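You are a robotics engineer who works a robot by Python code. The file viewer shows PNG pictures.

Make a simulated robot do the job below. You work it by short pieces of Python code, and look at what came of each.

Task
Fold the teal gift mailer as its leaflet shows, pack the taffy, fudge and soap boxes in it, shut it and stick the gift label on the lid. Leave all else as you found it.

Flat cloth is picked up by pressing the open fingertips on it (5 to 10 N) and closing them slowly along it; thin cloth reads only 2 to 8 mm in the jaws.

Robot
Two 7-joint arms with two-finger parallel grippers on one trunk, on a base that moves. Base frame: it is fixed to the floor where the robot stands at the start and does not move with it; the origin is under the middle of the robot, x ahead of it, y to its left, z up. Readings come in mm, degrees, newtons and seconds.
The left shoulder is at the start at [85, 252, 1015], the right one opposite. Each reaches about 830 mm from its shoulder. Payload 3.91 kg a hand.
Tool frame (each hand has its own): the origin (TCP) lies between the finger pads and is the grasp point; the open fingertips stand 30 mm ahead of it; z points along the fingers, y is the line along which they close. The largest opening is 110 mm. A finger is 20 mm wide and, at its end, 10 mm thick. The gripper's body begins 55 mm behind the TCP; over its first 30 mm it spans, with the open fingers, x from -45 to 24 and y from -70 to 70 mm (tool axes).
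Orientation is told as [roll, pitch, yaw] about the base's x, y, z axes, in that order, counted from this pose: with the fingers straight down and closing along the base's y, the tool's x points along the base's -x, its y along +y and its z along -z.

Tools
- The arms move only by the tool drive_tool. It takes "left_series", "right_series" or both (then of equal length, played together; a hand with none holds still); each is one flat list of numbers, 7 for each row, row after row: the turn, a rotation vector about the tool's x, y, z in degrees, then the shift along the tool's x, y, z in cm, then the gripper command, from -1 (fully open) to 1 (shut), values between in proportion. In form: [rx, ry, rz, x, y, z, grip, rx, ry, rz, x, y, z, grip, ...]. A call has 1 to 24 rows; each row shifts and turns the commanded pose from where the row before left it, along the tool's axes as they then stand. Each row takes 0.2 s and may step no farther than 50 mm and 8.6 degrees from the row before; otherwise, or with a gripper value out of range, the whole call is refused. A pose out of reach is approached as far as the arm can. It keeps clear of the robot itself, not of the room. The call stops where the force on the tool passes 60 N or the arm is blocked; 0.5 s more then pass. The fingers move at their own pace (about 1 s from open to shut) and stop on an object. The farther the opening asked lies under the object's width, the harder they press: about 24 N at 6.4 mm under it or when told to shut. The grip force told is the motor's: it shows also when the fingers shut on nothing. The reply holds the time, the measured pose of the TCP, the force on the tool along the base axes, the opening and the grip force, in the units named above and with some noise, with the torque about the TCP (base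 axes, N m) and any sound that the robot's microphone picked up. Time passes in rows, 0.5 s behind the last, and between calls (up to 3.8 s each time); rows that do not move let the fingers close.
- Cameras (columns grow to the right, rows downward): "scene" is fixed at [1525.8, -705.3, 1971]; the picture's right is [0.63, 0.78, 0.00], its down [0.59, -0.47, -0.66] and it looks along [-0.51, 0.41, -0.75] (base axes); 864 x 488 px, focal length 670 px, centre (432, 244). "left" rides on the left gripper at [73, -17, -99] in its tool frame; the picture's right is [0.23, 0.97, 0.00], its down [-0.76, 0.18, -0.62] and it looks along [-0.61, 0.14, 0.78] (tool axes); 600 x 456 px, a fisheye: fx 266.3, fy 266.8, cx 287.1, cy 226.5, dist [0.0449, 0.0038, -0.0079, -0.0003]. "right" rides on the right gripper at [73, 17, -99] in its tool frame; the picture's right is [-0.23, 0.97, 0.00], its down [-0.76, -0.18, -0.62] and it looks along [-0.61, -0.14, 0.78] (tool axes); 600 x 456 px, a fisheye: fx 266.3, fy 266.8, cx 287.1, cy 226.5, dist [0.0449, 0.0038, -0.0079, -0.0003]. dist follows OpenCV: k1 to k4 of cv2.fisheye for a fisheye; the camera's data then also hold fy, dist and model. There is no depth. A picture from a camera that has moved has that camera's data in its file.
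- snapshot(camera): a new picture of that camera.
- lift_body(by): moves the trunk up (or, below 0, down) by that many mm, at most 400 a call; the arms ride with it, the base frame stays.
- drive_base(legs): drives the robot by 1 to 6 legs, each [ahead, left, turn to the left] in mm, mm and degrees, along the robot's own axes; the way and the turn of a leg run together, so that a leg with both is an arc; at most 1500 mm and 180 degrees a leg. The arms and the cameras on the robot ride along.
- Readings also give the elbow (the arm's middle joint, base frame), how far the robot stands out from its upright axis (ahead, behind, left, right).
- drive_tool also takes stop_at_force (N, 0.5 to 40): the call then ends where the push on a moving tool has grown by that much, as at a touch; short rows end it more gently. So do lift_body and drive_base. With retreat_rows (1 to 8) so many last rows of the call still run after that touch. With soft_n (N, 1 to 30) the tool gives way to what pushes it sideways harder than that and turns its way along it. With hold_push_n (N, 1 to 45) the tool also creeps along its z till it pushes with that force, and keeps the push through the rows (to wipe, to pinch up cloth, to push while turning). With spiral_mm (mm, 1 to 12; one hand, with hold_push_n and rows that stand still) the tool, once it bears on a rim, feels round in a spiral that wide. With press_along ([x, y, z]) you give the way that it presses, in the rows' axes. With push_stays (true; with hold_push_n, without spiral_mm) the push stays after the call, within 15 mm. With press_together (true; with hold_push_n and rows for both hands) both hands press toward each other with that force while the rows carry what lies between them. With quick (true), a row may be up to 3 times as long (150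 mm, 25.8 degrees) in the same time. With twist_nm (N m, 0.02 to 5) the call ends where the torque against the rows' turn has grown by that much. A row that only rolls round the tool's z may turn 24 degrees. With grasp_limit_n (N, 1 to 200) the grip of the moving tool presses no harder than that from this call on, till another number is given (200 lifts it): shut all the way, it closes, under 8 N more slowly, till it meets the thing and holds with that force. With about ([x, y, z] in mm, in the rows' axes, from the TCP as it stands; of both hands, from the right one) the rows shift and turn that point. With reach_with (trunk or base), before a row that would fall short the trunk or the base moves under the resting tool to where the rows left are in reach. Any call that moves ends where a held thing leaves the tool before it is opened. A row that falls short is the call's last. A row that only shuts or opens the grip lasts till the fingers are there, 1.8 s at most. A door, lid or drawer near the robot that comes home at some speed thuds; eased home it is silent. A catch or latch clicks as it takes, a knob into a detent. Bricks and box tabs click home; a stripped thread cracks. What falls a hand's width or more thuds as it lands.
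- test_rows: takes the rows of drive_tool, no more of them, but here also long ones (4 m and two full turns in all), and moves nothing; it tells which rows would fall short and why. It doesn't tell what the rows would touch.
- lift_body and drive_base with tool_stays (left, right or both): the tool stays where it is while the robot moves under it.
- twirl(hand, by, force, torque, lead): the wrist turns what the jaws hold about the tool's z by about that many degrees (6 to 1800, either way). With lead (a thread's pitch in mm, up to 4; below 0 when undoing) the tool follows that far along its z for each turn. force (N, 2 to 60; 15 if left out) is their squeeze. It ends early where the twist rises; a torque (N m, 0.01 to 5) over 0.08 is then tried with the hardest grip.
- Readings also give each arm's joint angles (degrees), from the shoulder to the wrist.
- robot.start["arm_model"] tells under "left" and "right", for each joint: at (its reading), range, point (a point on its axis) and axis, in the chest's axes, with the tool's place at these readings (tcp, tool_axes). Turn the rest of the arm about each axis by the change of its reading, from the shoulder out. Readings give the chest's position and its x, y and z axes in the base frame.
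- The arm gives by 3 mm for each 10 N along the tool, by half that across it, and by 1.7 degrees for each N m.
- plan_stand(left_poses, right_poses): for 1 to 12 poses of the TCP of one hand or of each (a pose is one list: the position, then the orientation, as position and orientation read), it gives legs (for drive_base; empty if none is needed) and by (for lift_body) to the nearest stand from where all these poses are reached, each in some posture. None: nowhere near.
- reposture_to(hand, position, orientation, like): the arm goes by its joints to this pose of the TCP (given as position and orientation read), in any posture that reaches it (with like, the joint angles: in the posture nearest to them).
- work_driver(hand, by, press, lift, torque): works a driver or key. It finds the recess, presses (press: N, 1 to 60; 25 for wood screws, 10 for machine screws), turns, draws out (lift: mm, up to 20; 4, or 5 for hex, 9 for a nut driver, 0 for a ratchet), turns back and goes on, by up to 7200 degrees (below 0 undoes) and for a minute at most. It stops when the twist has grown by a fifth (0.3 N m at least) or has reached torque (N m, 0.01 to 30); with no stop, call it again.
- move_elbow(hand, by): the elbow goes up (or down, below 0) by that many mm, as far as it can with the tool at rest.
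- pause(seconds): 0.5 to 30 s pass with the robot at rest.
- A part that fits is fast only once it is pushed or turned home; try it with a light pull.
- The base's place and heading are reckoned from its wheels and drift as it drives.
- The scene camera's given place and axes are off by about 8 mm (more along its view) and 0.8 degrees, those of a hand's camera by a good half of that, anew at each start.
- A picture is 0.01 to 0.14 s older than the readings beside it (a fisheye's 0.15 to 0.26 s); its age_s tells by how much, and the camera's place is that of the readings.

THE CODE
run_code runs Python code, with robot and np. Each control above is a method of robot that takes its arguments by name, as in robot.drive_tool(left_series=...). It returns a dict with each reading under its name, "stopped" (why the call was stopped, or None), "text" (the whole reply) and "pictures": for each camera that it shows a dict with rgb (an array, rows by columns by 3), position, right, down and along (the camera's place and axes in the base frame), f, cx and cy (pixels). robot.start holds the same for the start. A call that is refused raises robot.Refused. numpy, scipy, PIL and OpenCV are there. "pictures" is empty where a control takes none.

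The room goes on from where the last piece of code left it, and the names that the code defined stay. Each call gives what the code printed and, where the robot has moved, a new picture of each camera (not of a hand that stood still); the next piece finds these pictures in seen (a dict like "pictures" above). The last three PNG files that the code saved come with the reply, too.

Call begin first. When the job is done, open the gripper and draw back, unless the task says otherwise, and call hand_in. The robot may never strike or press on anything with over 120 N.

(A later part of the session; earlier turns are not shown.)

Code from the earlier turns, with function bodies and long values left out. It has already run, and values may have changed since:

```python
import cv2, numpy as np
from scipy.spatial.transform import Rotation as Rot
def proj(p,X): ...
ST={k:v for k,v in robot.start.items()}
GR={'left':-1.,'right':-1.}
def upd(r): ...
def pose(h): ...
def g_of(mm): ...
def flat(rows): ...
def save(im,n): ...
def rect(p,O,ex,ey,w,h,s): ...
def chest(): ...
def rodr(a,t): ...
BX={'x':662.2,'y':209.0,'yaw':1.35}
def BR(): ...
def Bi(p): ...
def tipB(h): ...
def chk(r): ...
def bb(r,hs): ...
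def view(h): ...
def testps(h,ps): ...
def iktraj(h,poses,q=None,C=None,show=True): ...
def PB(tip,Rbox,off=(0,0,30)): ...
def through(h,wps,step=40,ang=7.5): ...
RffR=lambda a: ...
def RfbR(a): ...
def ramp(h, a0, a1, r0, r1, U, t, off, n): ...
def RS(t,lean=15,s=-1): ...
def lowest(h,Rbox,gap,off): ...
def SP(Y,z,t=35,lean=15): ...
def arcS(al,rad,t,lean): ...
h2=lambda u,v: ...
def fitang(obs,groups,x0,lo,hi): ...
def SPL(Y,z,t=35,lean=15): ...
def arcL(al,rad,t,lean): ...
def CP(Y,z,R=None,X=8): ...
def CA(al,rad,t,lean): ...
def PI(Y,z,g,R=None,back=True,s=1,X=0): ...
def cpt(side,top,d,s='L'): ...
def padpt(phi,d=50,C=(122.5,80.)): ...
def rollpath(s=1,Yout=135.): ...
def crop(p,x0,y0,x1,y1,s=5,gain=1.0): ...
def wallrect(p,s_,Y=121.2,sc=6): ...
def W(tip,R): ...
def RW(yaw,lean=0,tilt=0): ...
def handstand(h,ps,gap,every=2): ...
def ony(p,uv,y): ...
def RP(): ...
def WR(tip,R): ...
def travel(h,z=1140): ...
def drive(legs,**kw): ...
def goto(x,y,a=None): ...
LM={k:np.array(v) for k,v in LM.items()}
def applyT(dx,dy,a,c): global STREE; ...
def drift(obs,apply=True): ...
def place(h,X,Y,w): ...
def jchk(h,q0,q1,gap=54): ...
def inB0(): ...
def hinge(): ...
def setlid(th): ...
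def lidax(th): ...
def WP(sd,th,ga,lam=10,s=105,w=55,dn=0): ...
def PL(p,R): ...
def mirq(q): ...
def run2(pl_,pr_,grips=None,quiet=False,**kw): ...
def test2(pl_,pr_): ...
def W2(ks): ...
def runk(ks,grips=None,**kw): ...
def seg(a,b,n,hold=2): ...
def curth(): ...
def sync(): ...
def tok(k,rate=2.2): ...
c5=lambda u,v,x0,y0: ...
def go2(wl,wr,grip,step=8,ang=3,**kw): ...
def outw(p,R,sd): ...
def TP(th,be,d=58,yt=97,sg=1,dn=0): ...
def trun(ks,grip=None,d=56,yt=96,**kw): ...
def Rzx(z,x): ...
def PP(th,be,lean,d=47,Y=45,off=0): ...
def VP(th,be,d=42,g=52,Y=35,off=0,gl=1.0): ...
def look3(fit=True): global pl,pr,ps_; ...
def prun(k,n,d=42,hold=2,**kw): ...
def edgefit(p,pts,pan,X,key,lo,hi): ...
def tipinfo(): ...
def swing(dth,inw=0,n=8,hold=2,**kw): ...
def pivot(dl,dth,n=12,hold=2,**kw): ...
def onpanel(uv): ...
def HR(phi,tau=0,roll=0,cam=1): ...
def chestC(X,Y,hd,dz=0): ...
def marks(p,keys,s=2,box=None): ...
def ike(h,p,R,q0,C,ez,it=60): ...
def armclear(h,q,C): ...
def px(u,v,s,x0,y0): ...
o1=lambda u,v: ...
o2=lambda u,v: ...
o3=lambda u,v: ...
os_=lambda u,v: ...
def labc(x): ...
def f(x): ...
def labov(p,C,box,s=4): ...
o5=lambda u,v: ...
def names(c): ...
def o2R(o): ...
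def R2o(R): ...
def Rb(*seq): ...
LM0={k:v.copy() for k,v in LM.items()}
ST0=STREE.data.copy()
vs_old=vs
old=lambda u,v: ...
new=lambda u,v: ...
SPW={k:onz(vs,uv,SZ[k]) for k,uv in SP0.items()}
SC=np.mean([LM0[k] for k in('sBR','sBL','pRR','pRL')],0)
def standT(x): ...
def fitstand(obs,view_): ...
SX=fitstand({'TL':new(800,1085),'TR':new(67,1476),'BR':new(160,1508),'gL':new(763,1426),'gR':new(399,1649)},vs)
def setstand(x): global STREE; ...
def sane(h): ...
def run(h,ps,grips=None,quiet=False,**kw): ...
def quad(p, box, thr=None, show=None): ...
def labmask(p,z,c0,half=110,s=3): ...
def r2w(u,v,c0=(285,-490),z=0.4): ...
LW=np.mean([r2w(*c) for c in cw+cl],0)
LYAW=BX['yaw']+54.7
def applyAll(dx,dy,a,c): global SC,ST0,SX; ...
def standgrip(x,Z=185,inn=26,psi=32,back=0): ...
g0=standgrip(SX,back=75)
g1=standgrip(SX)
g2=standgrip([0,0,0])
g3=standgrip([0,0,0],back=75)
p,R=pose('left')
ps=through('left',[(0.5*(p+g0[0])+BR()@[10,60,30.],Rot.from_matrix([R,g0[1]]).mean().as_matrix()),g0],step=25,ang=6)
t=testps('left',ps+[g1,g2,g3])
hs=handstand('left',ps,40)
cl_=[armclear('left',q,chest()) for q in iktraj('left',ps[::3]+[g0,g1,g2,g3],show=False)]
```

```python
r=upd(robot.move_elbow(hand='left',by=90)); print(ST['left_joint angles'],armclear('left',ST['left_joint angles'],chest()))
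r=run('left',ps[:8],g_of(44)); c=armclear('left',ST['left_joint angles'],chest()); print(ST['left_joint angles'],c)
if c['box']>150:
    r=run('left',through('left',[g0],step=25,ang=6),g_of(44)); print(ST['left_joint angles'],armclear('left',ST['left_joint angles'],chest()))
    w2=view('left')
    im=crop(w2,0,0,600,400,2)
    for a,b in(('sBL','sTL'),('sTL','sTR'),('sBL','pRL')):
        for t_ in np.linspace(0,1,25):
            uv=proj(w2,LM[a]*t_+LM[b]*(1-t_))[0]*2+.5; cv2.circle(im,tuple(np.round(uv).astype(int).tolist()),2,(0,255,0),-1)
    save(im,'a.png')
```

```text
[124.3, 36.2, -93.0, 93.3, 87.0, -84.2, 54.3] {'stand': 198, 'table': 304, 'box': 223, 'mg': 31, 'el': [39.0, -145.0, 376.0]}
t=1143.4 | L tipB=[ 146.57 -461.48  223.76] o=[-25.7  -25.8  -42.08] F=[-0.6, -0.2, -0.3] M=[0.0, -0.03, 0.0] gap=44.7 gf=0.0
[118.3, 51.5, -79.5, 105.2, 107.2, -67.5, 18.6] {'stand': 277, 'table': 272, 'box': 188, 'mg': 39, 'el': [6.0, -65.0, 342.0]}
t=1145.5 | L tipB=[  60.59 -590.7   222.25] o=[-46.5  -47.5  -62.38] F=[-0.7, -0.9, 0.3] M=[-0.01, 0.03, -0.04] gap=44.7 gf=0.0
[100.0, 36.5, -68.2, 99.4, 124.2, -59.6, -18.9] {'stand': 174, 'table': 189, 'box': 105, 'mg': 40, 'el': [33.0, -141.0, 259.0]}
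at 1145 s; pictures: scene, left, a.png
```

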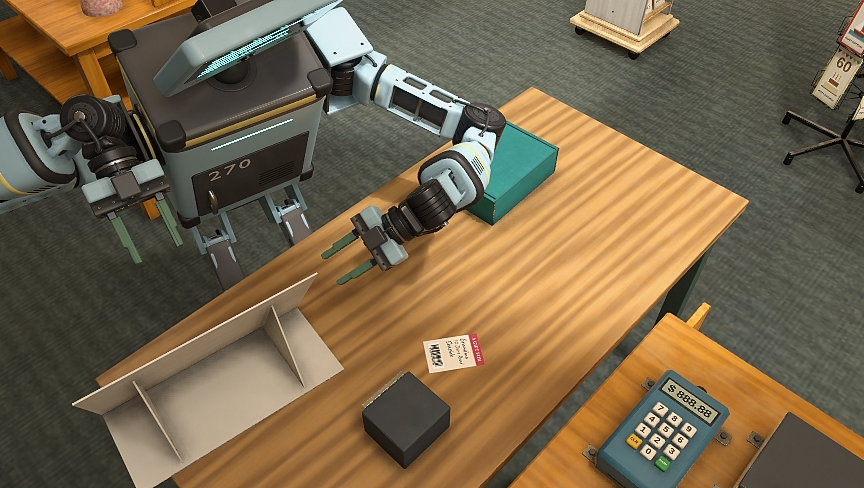

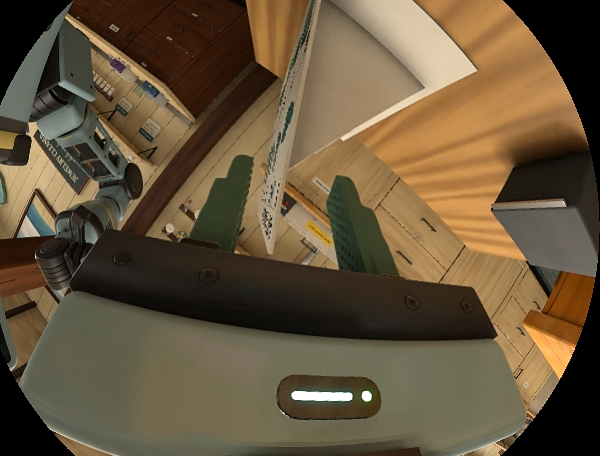

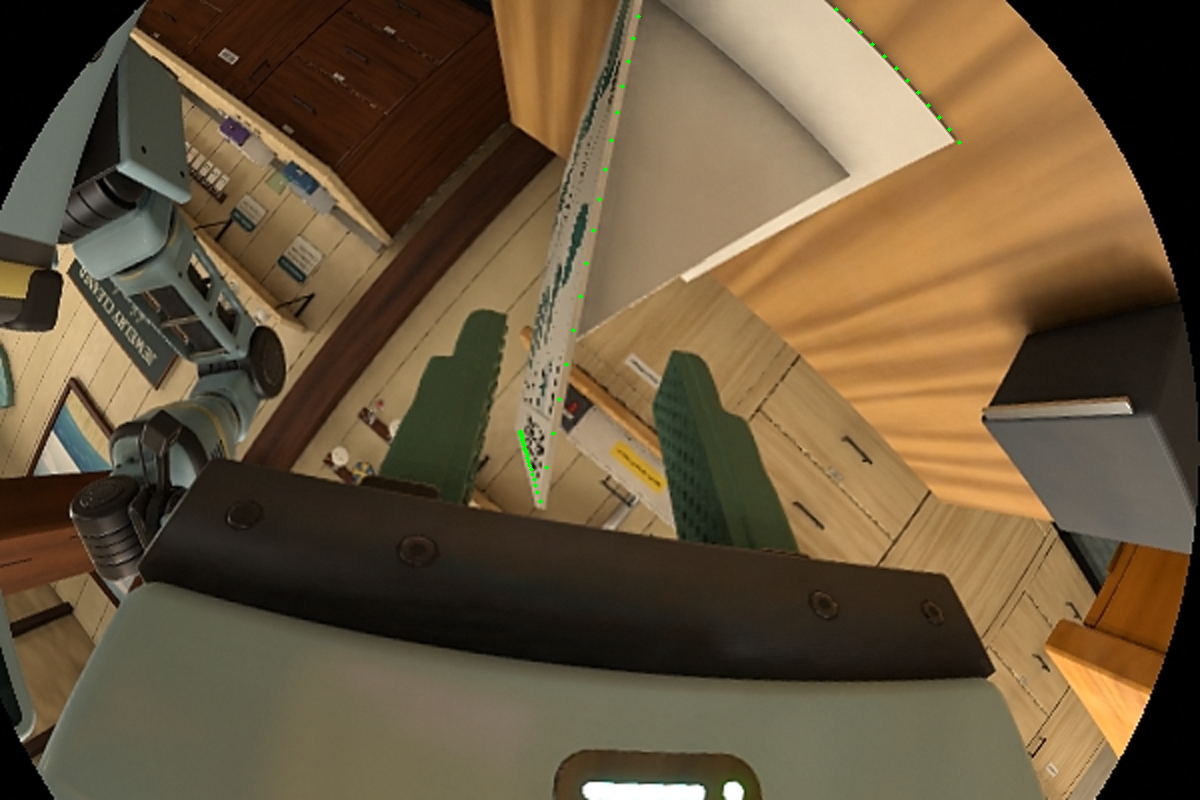

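```python
r=upd(robot.move_elbow(hand='left',by=70)); print(armclear('left',ST['left_joint angles'],chest()))
r=run('left',through('left',[g1],step=8,ang=3),g_of(44),stop_at_force=4)
assert not r['stopped']
p_=pose('left'); r=run('left',[p_]*4,[g_of(30),g_of(20),g_of(12),g_of(12)])
p_=pose('left'); r=run('left',[p_]*4,1.0)
assert r['left_finger_gap']>1
dp=pose('left')[0]-g1[0]
for a,b in((1,.5),(.5,0)):
    ps=[standgrip(SX*u) for u in np.linspace(a,b,15)[1:]]; ps+=[ps[-1]]*2
    r=run('left',ps,1.0,stop_at_force=14); c=armclear('left',ST['left_joint angles'],chest()); print(c,r.get('left_mean force'))
    if r['stopped'] or c['box']<80: break
vs=view('scene'); save(np.vstack([crop(vs_old,50,200,500,488,3),crop(vs,50,200,500,488,3)]),'a.png')
```

```text
{'stand': 175, 'table': 257, 'box': 173, 'mg': 22, 'el': [38.0, -130.0, 327.0]}
t=1150.1 | L tipB=[  27.44 -653.09  186.06] o=[-46.5  -47.9  -62.28] F=[0.2, -0.4, 0.4] M=[0.01, 0.01, -0.01] gap=44.7 gf=0.1
t=1151.7 | L tipB=[  27.36 -652.97  186.06] o=[-46.5  -47.9  -62.28] F=[0.8, -0.1, 0.8] M=[0.02, -0.01, -0.01] gap=11.5 gf=0.1
t=1152.9 | L tipB=[  27.16 -652.91  186.08] o=[-47.   -47.5  -61.88] F=[-0.2, 0.1, 0.9] M=[0.03, 0.28, 0.02] gap=2.7 gf=23.7
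t=1156.4 | L tipB=[  17.97 -581.02  187.03] o=[-46.5  -47.8  -57.98] F=[0.7, -0.3, 2.1] M=[0.05, 0.19, 0.12] gap=2.7 gf=23.8
{'stand': 173, 'table': 230, 'box': 169, 'mg': 29, 'el': [24.0, -102.0, 323.0]} [0.64, -0.69, 0.56]
t=1159.8 | L tipB=[  10.22 -512.87  188.1 ] o=[-46.9  -47.7  -52.88] F=[0.4, -0.2, 0.2] M=[0.12, 0.24, 0.15] gap=2.7 gf=23.4
{'stand': 245, 'table': 228, 'box': 166, 'mg': 21, 'el': [-17.0, -35.0, 326.0]} [0.87, -0.78, 1.07]
at 1160 s; pictures: scene, left, a.png
```

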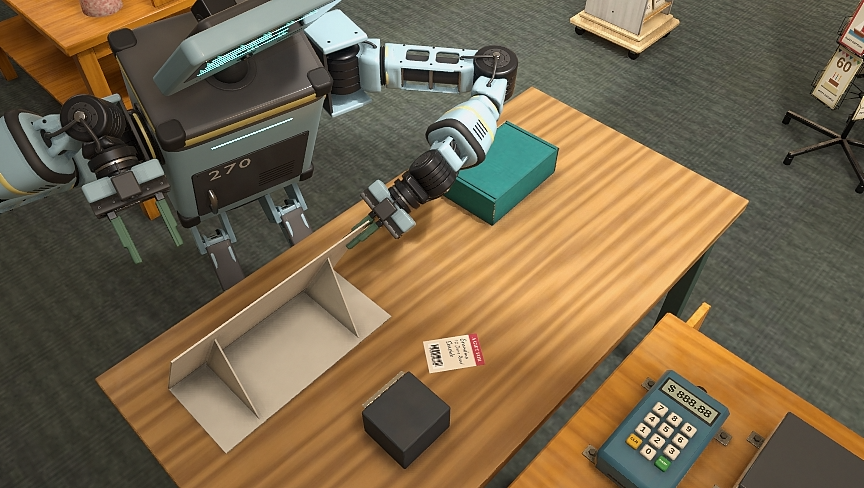

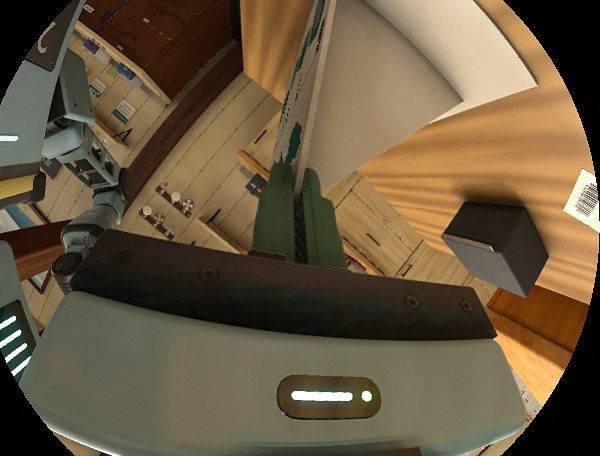

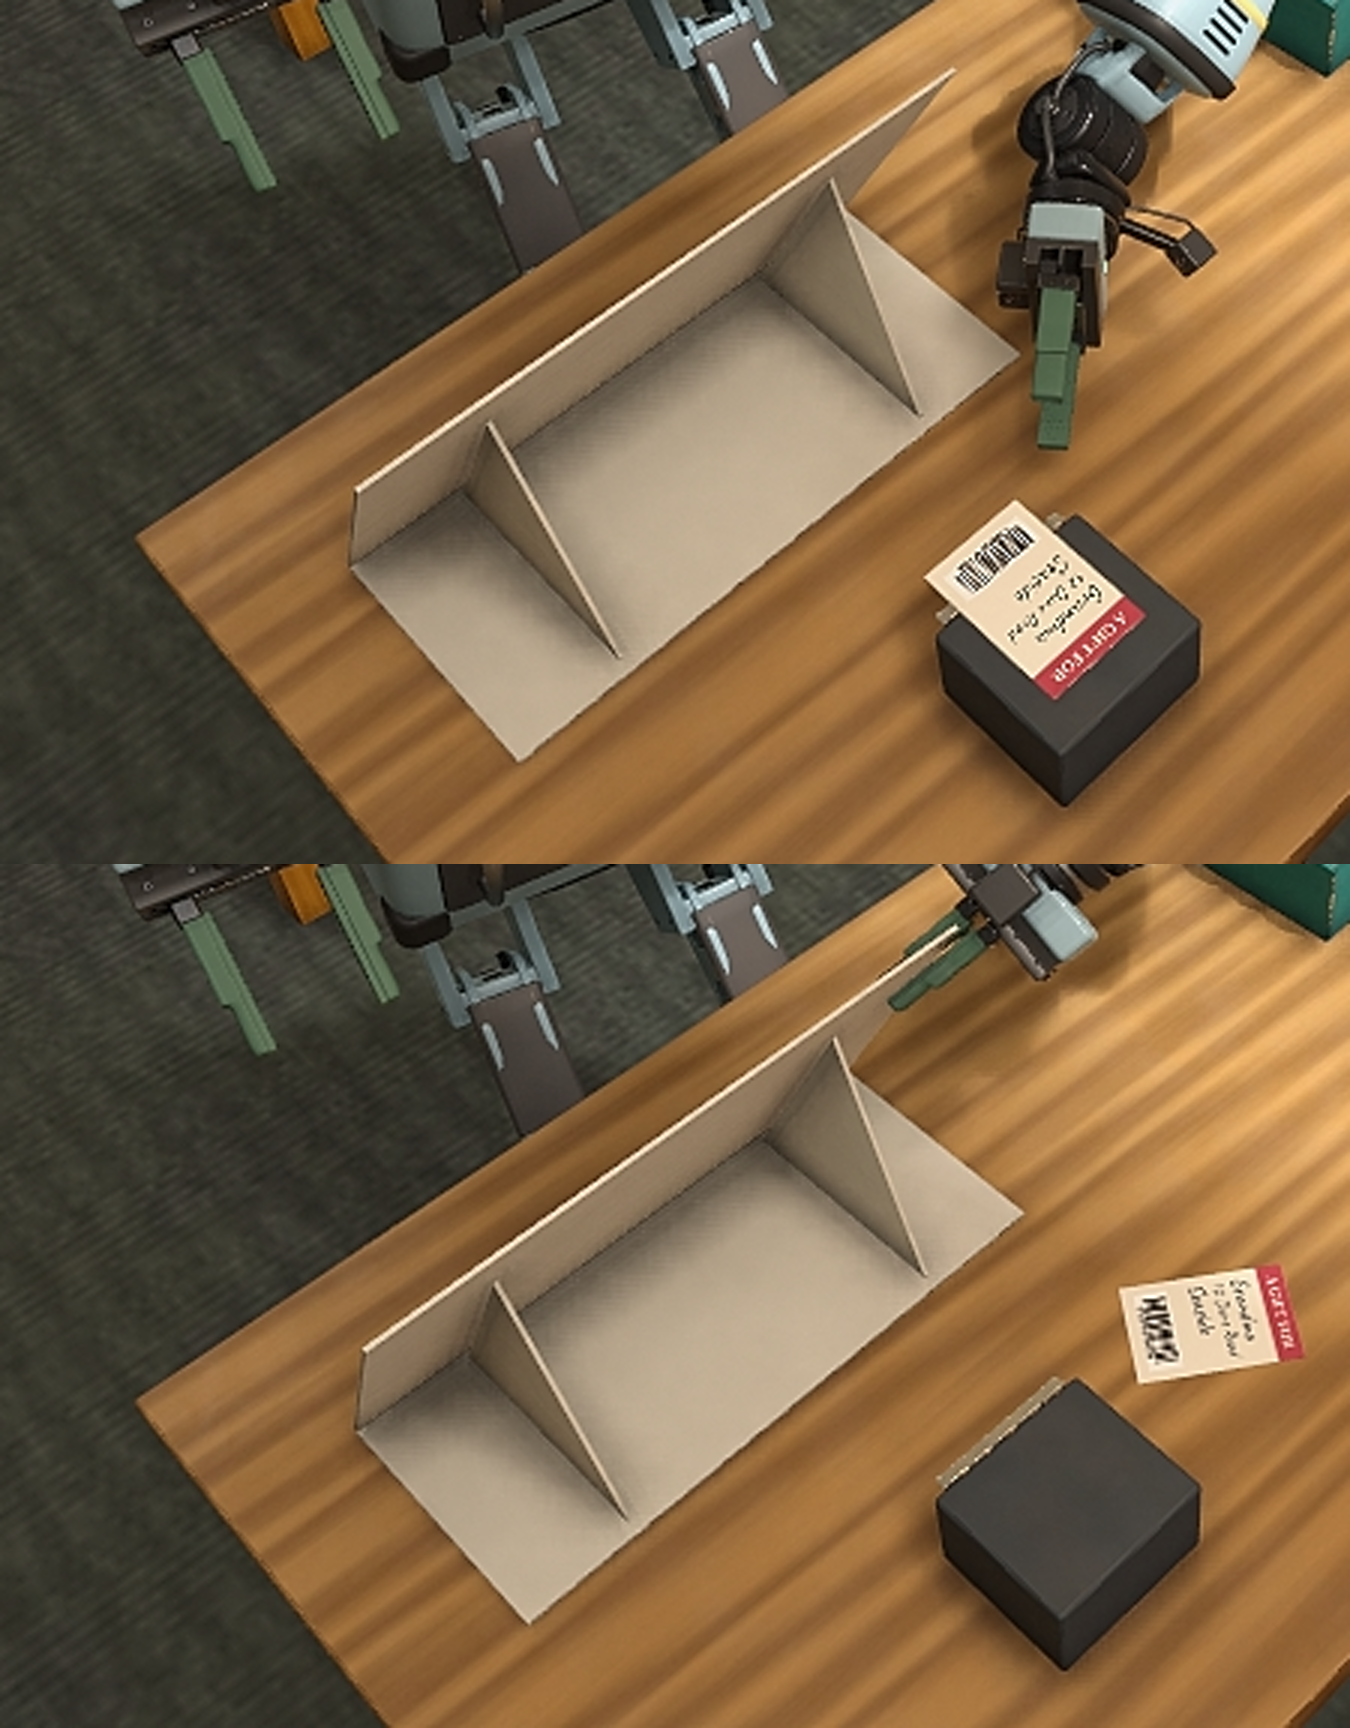

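```python
p_=pose('left'); r=run('left',[p_]*4,[g_of(12),g_of(20),g_of(34),g_of(40)])
r=run('left',through('left',[standgrip([0,0,0],back=80)],step=10,ang=3),g_of(40),stop_at_force=4)
vs=view('scene')
SX=fitstand({'TL':new(959,930),'TR':new(365,1351),'BR':new(358,1428),'gL':new(925,1275),'gR':new(626,1519),'RR':new(528,1623),'RL':new(1025,1214)},vs); setstand(SX)
LB=Bi(LW); LY=LYAW-BX['yaw']
ps=through('left',[PB([130,-380,240],RW(-30,20,-25)),PB([235,-430,170],RW(15,4)),PB([LB[0],LB[1],45],RW(LY,0))],step=25,ang=6)
t=testps('left',ps); hs=handstand('left',ps,100,1); print(len(ps),t[:500],hs)
cl_=[armclear('left',q,chest()) for q in iktraj('left',ps[::3]+ps[-1:],show=False)]
for c in cl_: print(c)
```

```text
t=1161.4 | L tipB=[  10.27 -512.68  187.83] o=[-46.7  -48.   -53.38] F=[0.8, 1.0, 0.4] M=[0.0, 0.02, 0.0] gap=39.6 gf=0.1
t=1164.9 | L tipB=[  30.13 -446.7   225.06] o=[-46.5  -47.9  -53.38] F=[-0.4, 0.6, -0.7] M=[0.0, -0.03, -0.01] gap=39.6 gf=0.0
stand shift box frame [1.3 4.  0. ] turn 0.2 res [-0.2  0.3  0.3  0.1 -0.2  0.1  0.1 -0.   0.  -0.3 -0.1 -0.3 -0.1  0.2]
26 every row is in reach 43
{'stand': 182, 'table': 242, 'box': 158, 'mg': 23, 'el': [-59.0, 10.0, 312.0]}
{'stand': 200, 'table': 247, 'box': 163, 'mg': 25, 'el': [-57.0, 8.0, 317.0]}
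{'stand': 213, 'table': 255, 'box': 171, 'mg': 28, 'el': [-45.0, -2.0, 325.0]}
{'stand': 209, 'table': 264, 'box': 180, 'mg': 33, 'el': [-23.0, -25.0, 334.0]}
{'stand': 177, 'table': 273, 'box': 189, 'mg': 31, 'el': [7.0, -66.0, 343.0]}
{'stand': 155, 'table': 287, 'box': 203, 'mg': 27, 'el': [32.0, -116.0, 357.0]}
{'stand': 142, 'table': 297, 'box': 217, 'mg': 22, 'el': [50.0, -177.0, 367.0]}
{'stand': 119, 'table': 270, 'box': 194, 'mg': 26, 'el': [55.0, -196.0, 340.0]}
{'stand': 107, 'table': 223, 'box': 169, 'mg': 29, 'el': [56.0, -217.0, 307.0]}
{'stand': 104, 'table': 205, 'box': 160, 'mg': 30, 'el': [55.0, -226.0, 294.0]}
at 1165 s; pictures: scene, left
```

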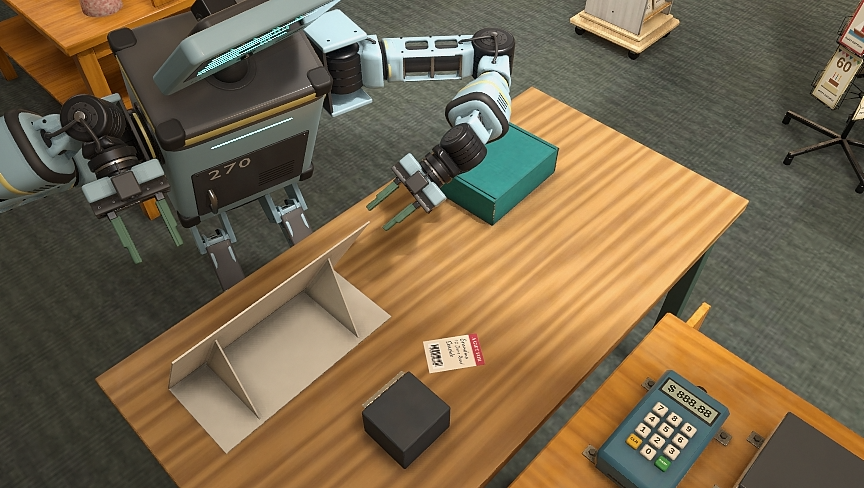

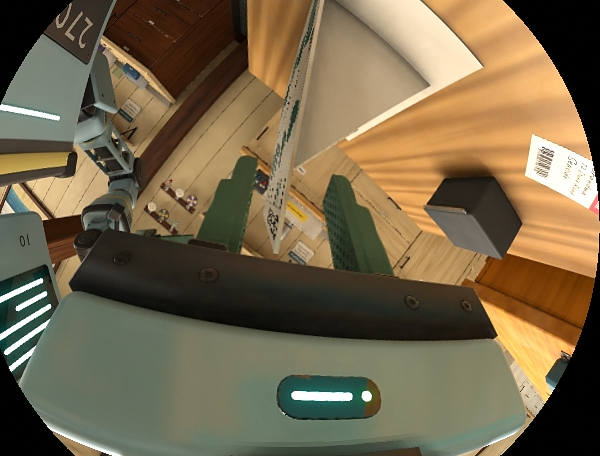

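```python
r=run('left',ps[:10],g_of(40)); r=run('left',through('left',[PB([235,-430,170],RW(15,4)),PB([LB[0],LB[1],45],RW(LY,0))],step=25,ang=6),g_of(100))
print(ST['left_joint angles'],armclear('left',ST['left_joint angles'],chest()))
def toolrect(v,z=0.4,s=5,half=80):
    # top view in the tool's horizontal axes: up = tool -x, right = tool -y
    p_,R_=v['tp'],v['tR']; tip=p_+R_@[0,0,30]; c=np.array([tip[0],tip[1],800+z])
    ex=-R_[:,0].copy(); ex[2]=0; ex/=np.linalg.norm(ex); ey=np.array([-ex[1],ex[0],0])
    im=rect(v,c+ex*half+ey*half,-ey,-ex,2*half,2*half,s)
    cv2.line(im,(half*s,0),(half*s,2*half*s),(0,255,0),1); cv2.line(im,(0,half*s),(2*half*s,half*s),(0,255,0),1)
    return im,(lambda u,v_:c+ex*(half-v_/s)+ey*(half-u/s))
w3=view('left'); im,tw=toolrect(w3); save(im,'a.png')
```

```text
t=1167.4 | L tipB=[ 142.8  -383.74  229.95] o=[-23.1  -17.3  -25.48] F=[0.3, -0.3, 0.0] M=[0.0, -0.01, -0.04] gap=39.6 gf=0.1
t=1171.0 | L tipB=[ 251.75 -460.58   45.9 ] o=[ 0.1   0.   52.82] F=[-0.4, -0.4, 1.0] M=[-0.01, 0.02, -0.03] gap=100.0 gf=0.0
[123.2, 18.3, -118.5, 62.8, 108.6, -70.0, 106.4] {'stand': 104, 'table': 207, 'box': 230, 'mg': 28, 'el': [56.0, -243.0, 363.0]}
at 1171 s; pictures: scene, left, a.png
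```

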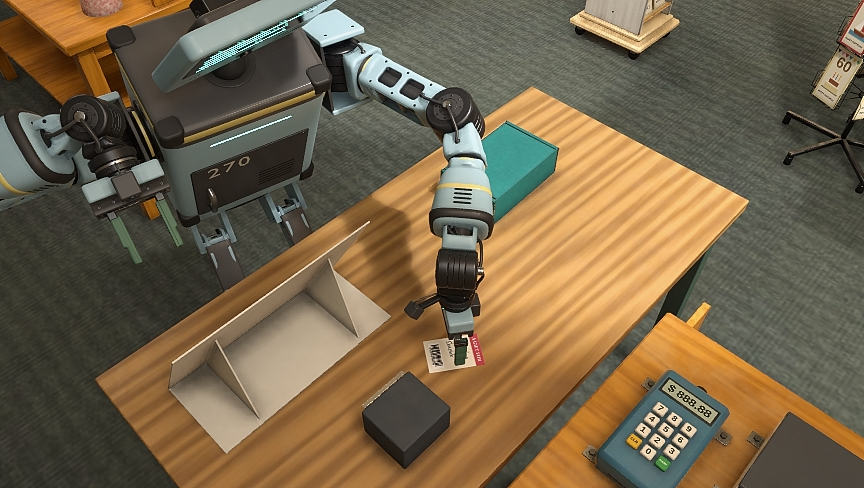

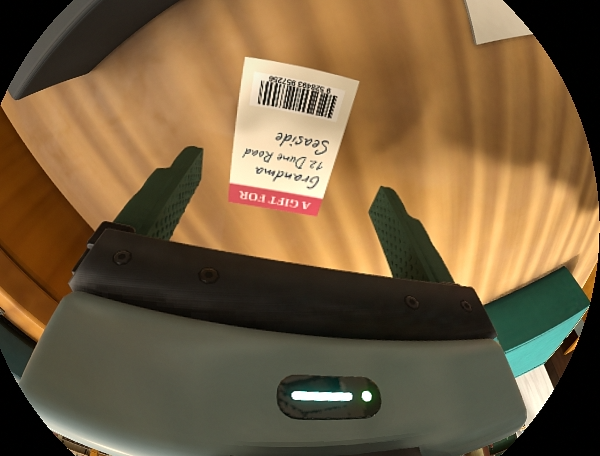

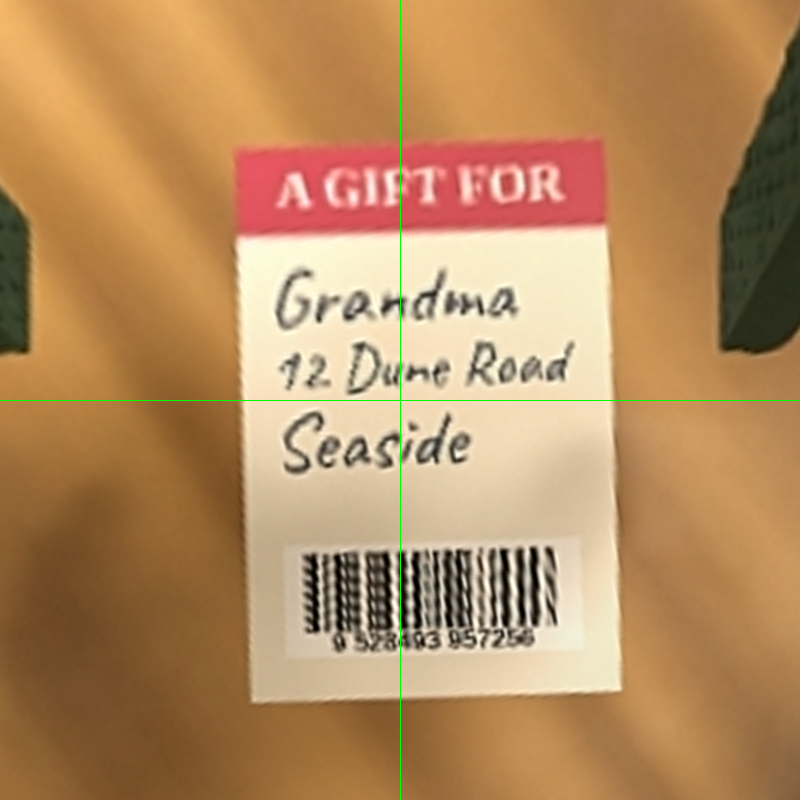

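```python
LB=Bi(tw(427.5,419.5)); LY=R2o(BR().T@w3['tR'])[2]+1.85; print(LB,LY)
ps=through('left',[PB([LB[0],LB[1],12],RW(LY,0))],step=10,ang=3); ps+=[ps[-1]]*2
r=run('left',ps,g_of(96))
w4=view('left'); im,tw=toolrect(w4,z=-1); 
ps=through('left',[PB([LB[0],LB[1],-8],RW(LY,0))],step=1.5,ang=3)
r=run('left',ps,g_of(96),stop_at_force=3)
r=upd(robot.pause(seconds=1)); print(tipB('left'),r['left_mean force'],pose('left')[1].T@r['left_moment'])
w5=view('left'); im2,tw=toolrect(w5,z=tipB('left')[2]+.5); save(np.hstack([im,im2]),'a.png')
```

```text
[ 253.78 -467.02    0.4 ] 54.67053982028087
t=1172.4 | L tipB=[ 254.89 -467.6    11.3 ] o=[ 0.1   0.   54.42] F=[-0.7, 0.1, -0.4] M=[0.0, -0.02, 0.03] gap=96.0 gf=0.1
t=1175.0 | L tipB=[ 253.8  -465.86   -0.6 ] o=[ 0.1   0.   54.42] F=[0.7, -0.1, 0.3] M=[0.0, -0.02, 0.01] gap=96.0 gf=0.0
   >> stopped in row 10 (left hand): touch
[ 252.91 -467.83   -0.4 ] [0.18, 0.27, 0.23] [-0.01 -0.   -0.02]
at 1176 s; pictures: scene, left, a.png
```

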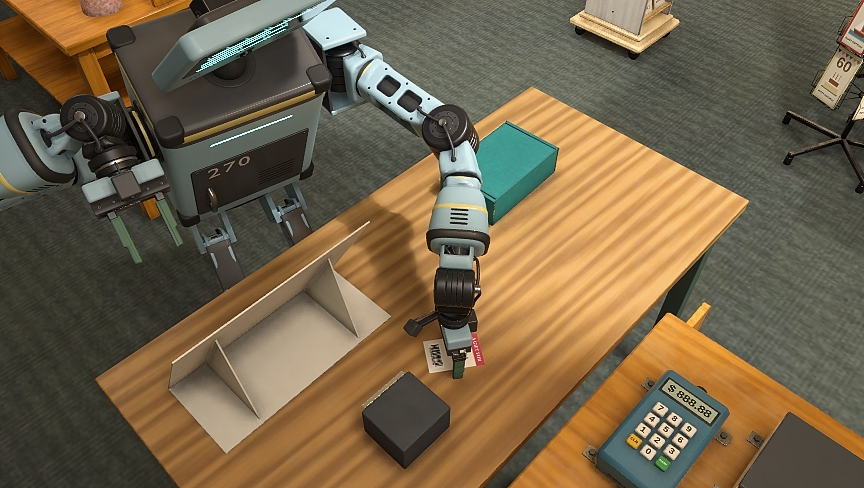

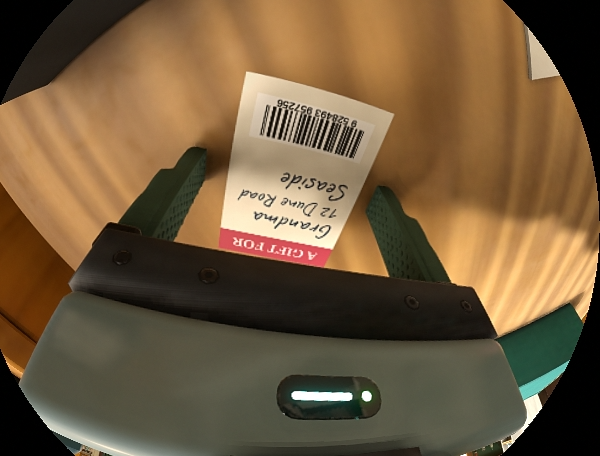

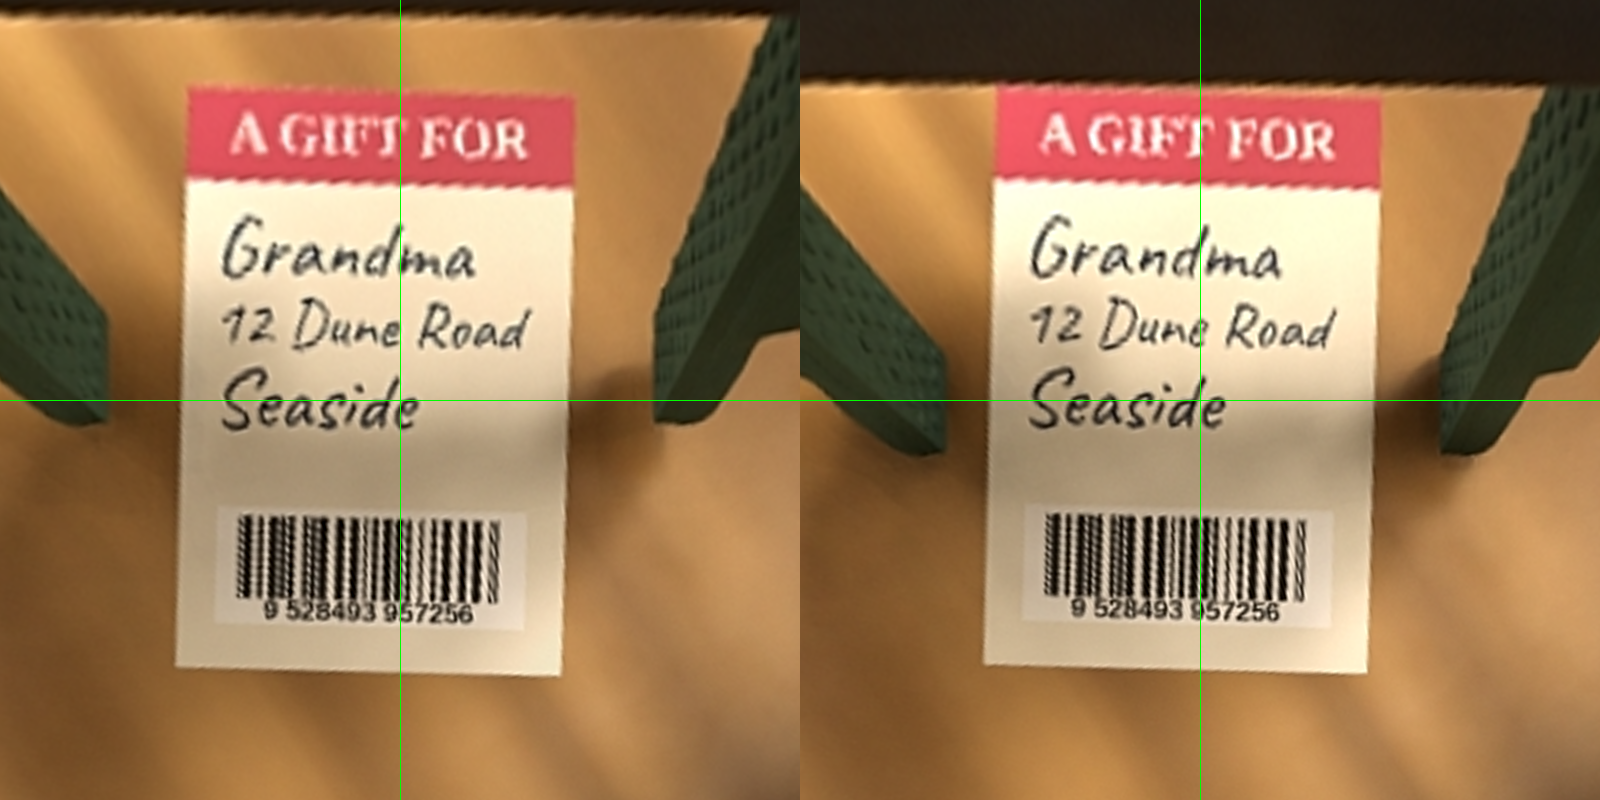

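```python
p,R=pose('left'); tip=p+R@[0,0,30]
LY=R2o(BR().T@R)[2]-1.4; tip2=tip+R@[-4.5,2.0,0]; LB=Bi(tip2); print(LB,LY)
ps=[PB([*Bi(tip)[:2],3],RW(LY+1.4,0)),PB([LB[0],LB[1],3],RW(LY,0)),PB([LB[0],LB[1],3],RW(LY,0)),PB([LB[0],LB[1],1],RW(LY,0)),PB([LB[0],LB[1],0],RW(LY,0))]
r=run('left',ps,g_of(96))
def still(h,n,grip=None,**kw):
    g=GR[h] if grip is None else grip; G=[g]*n if np.ndim(g)==0 else list(g); GR[h]=G[-1]
    r=upd(robot.drive_tool(**{h+'_series':flat([[0,0,0,0,0,0,x] for x in G])},**kw)); chk(r); return r
def wrench(h,n=5):
    M=[];F=[]
    for i in range(n):
        r=upd(robot.pause(seconds=.5)); M.append(r[h+'_moment']); F.append(r[h+'_mean force'])
    R=pose(h)[1]; return (R.T@np.mean(F,0)).round(2),(R.T@np.mean(M,0)).round(3)
r=still('left',10,hold_push_n=5); bb(r,('left',)); print(wrench('left'))
```

```text
[ 253.91 -463.01   -0.4 ] 53.020539820280874
t=1177.2 | L tipB=[ 253.8 -464.3    1.3] o=[-0.4   0.1  53.42] F=[-0.2, -1.4, 0.1] M=[-0.01, 0.02, 0.0] gap=96.0 gf=0.0
t=1179.3 | L tipB=[ 253.9  -463.46    0.  ] o=[ 0.    0.   53.42] F=[-1.0, 0.0, 4.9] M=[0.18, 0.2, 0.01] gap=96.0 gf=0.4
(array([-0.01,  0.11, -5.03]), array([-0.25, -0.02, -0.  ]))
at 1182 s; pictures: scene, left
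```

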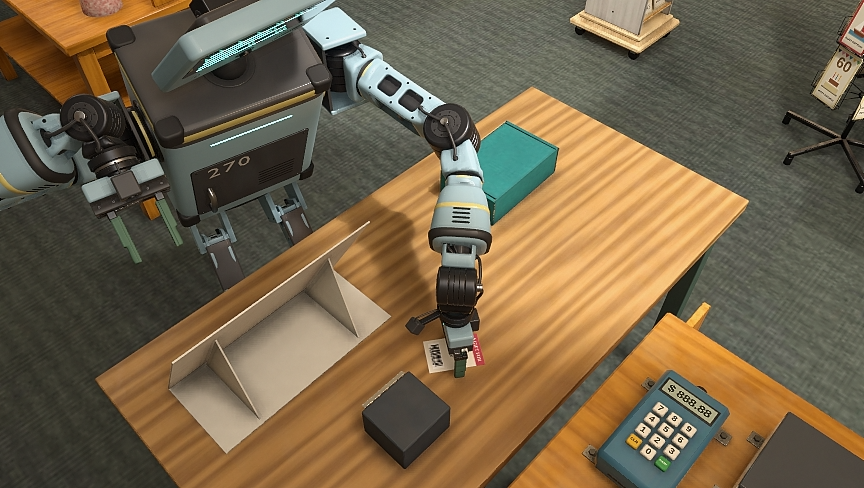

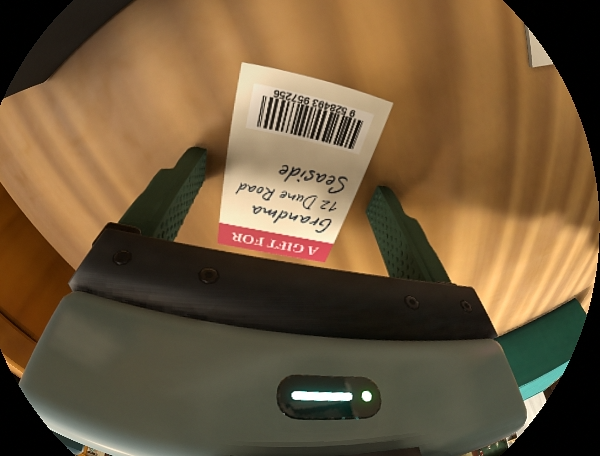

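```python
for i in range(6):
    r=upd(robot.drive_tool(left_series=flat([[-0.3,0,0,0,0,0,GR['left']]]+[[0,0,0,0,0,0,GR['left']]]*5),about=[0,0,30],hold_push_n=5)); chk(r)
    F_,M_=wrench('left',3); print(i,F_,M_,tipB('left'),R2o(BR().T@pose('left')[1]))
    if M_[0]>-0.07: break
w5=view('left'); im2,tw=toolrect(w5,z=tipB('left')[2]+.5); save(im2,'a.png')
```

```text
0 [-0.08  0.48 -5.1 ] [-0.12  0.01 -0.02] [ 254.35 -463.75    0.  ] [ 0.    0.   53.42]
1 [-0.05  2.8  -5.56] [0.19 0.01 0.02] [ 254.23 -463.83    0.  ] [ 0.    0.   53.42]
at 1188 s; pictures: scene, a.png
```

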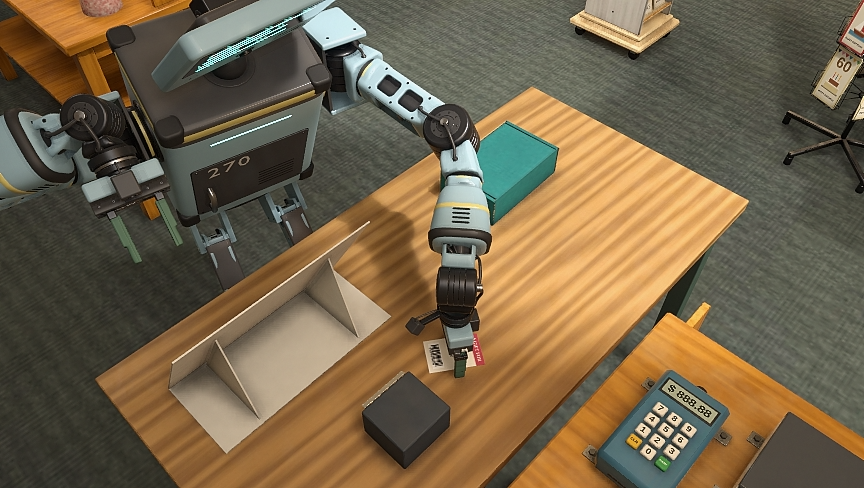

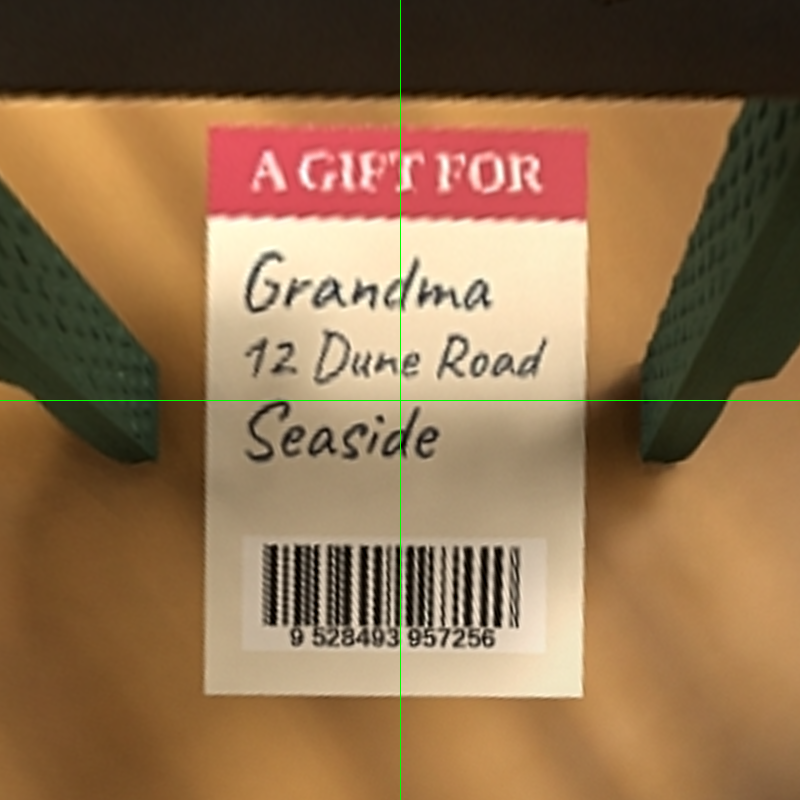

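```python
g=GR['left']
r=upd(robot.drive_tool(left_series=flat([[0,0,0,0,0,-.25,g],[0.2,0,0,0,0,-.1,g],[0,0,0,0,0,0,g],[0,0,0,0,0,0,g],[0,0,0,0,0,.1,g],[0,0,0,0,0,.1,g]]),about=[0,0,30]))
r=still('left',8,hold_push_n=4)
for i in range(4):
    F_,M_=wrench('left',3); yc=(M_[0]+0.03*F_[1])/F_[2]*1000; print(F_,M_,'contact y',round(yc),tipB('left'),R2o(BR().T@pose('left')[1]))
    if abs(yc)<22: break
    d_=-np.sign(yc)*0.12
    r=upd(robot.drive_tool(left_series=flat([[d_,0,0,0,0,0,g]]+[[0,0,0,0,0,0,g]]*5),about=[0,0,30],hold_push_n=4))
```

```text
[-0.27 -1.48 -3.74] [0.06 0.01 0.  ] contact y -4 [ 254.27 -463.63    0.  ] [ 0.    0.   53.62]
at 1193 s; pictures: scene
```

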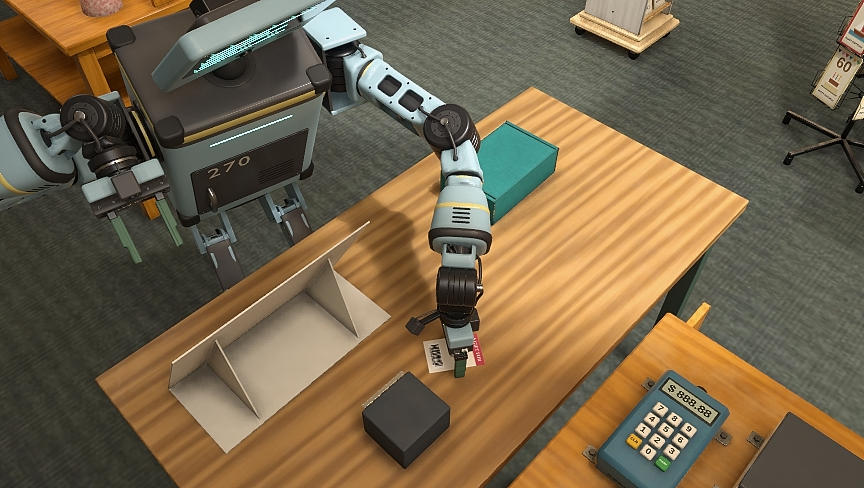

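```python
r=still('left',6,[g_of(x) for x in(92,88,84,80,80,80)],grasp_limit_n=7); bb(r,('left',)); print(wrench('left',2))
w5=view('left'); im1,tw=toolrect(w5,z=.4)
r=still('left',5,[g_of(x) for x in(76.5,73,73,73,73)]); bb(r,('left',)); print(wrench('left',2),ST['left_finger_gap'],ST['left_grip_force'])
w6=view('left'); im2,tw=toolrect(w6,z=.4); save(np.hstack([im1,im2]),'a.png')
```

```text
t=1194.2 | L tipB=[ 253.61 -463.91    0.  ] o=[ 0.    0.   53.52] F=[-1.7, -0.7, 5.2] M=[0.0, 0.0, 0.01] gap=80.9 gf=0.3
(array([ 0.66,  0.43, -4.76]), array([-0.05, -0.03, -0.01]))
t=1196.6 | L tipB=[ 253.84 -463.76    0.  ] o=[ 0.    0.   53.52] F=[-0.2, 0.6, 5.1] M=[0.05, 0.06, -0.06] gap=75.6 gf=6.1
(array([-0.49,  0.3 , -4.76]), array([-0.03, -0.02, -0.01])) 75.6 6.3
at 1198 s; pictures: scene, left, a.png
```

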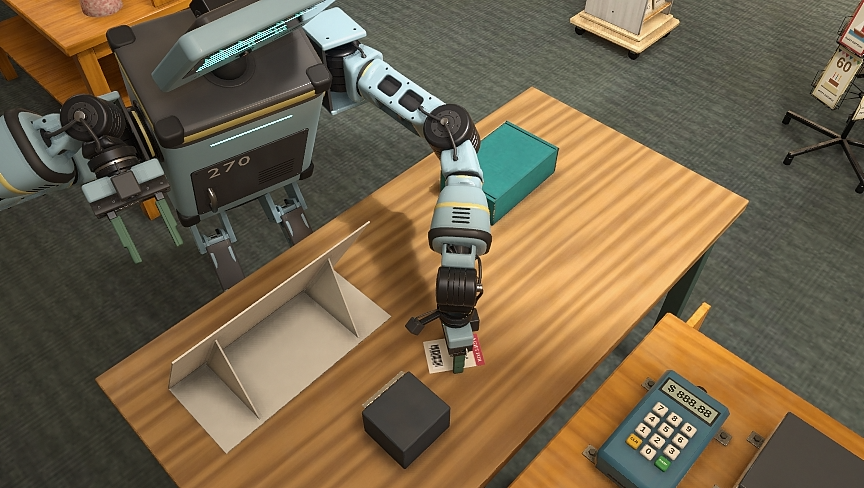

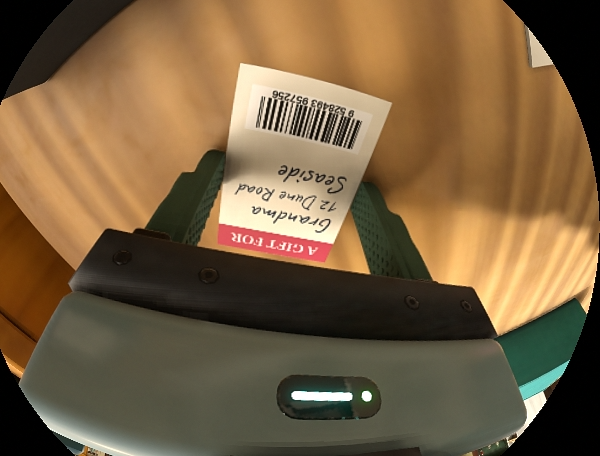

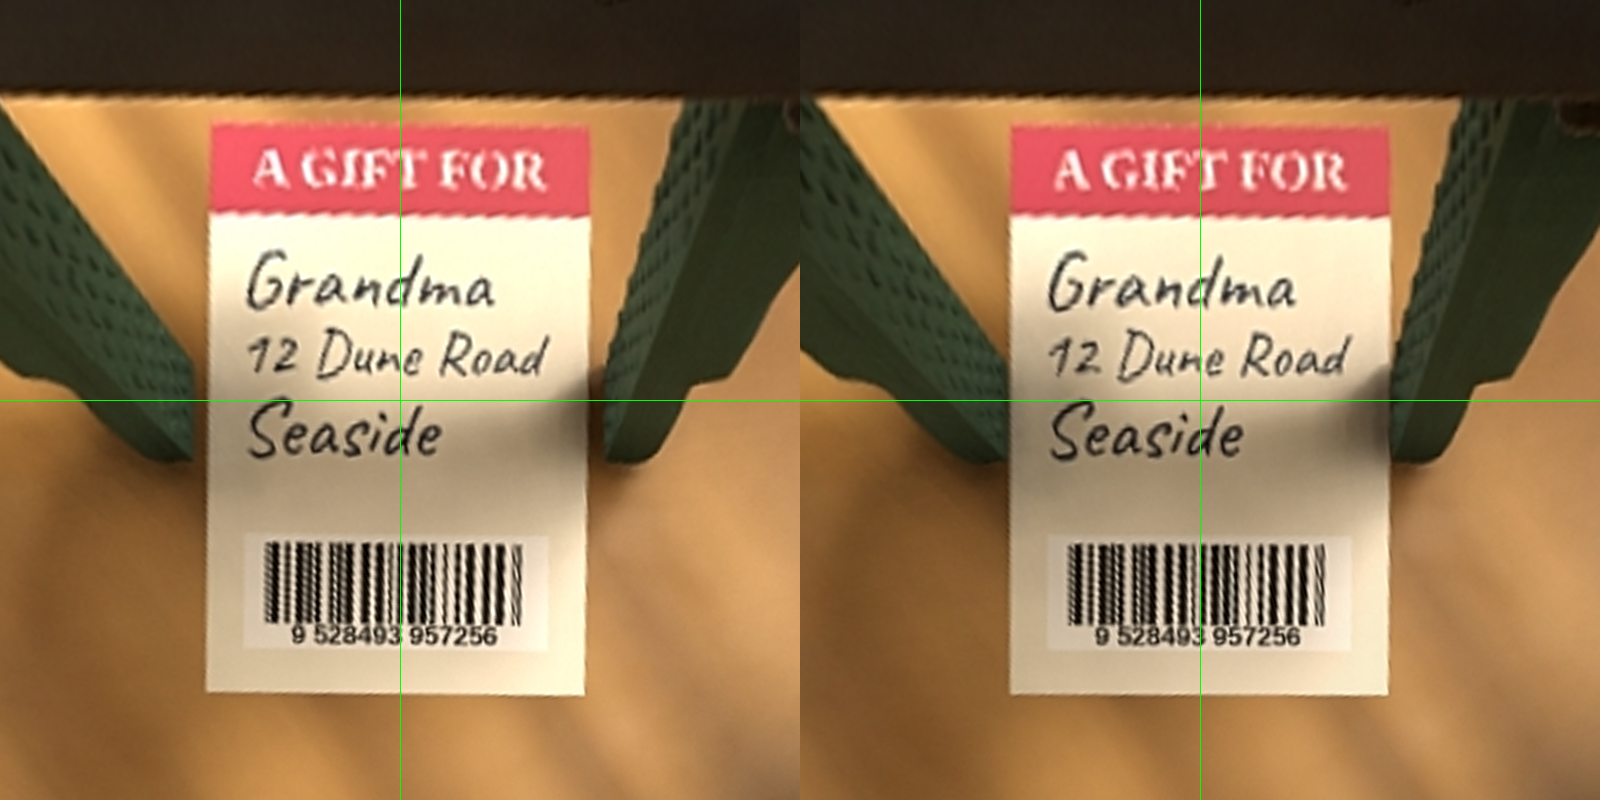

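```python
g=GR['left']
rows=[[0,0,0,0,0,-x,g] for x in(.05,.05,.05,.05,.1,.1,.15,.2,.25,.3,0,0)]
r=upd(robot.drive_tool(left_series=flat(rows))); bb(r,('left',)); print(wrench('left',2),ST['left_finger_gap'],ST['left_grip_force'])
w7=view('left'); im2,tw=toolrect(w7,z=tipB('left')[2]+.4); vs=view('scene'); save(np.hstack([im2,crop(vs,400,300,500,400,8)]),'a.png')
```

```text
t=1199.5 | L tipB=[ 254.03 -463.85    1.5 ] o=[ 0.2   0.   53.42] F=[0.3, 0.7, -0.6] M=[0.02, -0.02, 0.03] gap=73.1 gf=0.0
   >> stopped in row 8 (left hand): the held thing left the tool; the commanded pose is now the measured one
(array([ 0.03,  0.16, -0.3 ]), array([-0.  ,  0.01,  0.01])) 73.1 0.1
at 1201 s; pictures: scene, a.png
```

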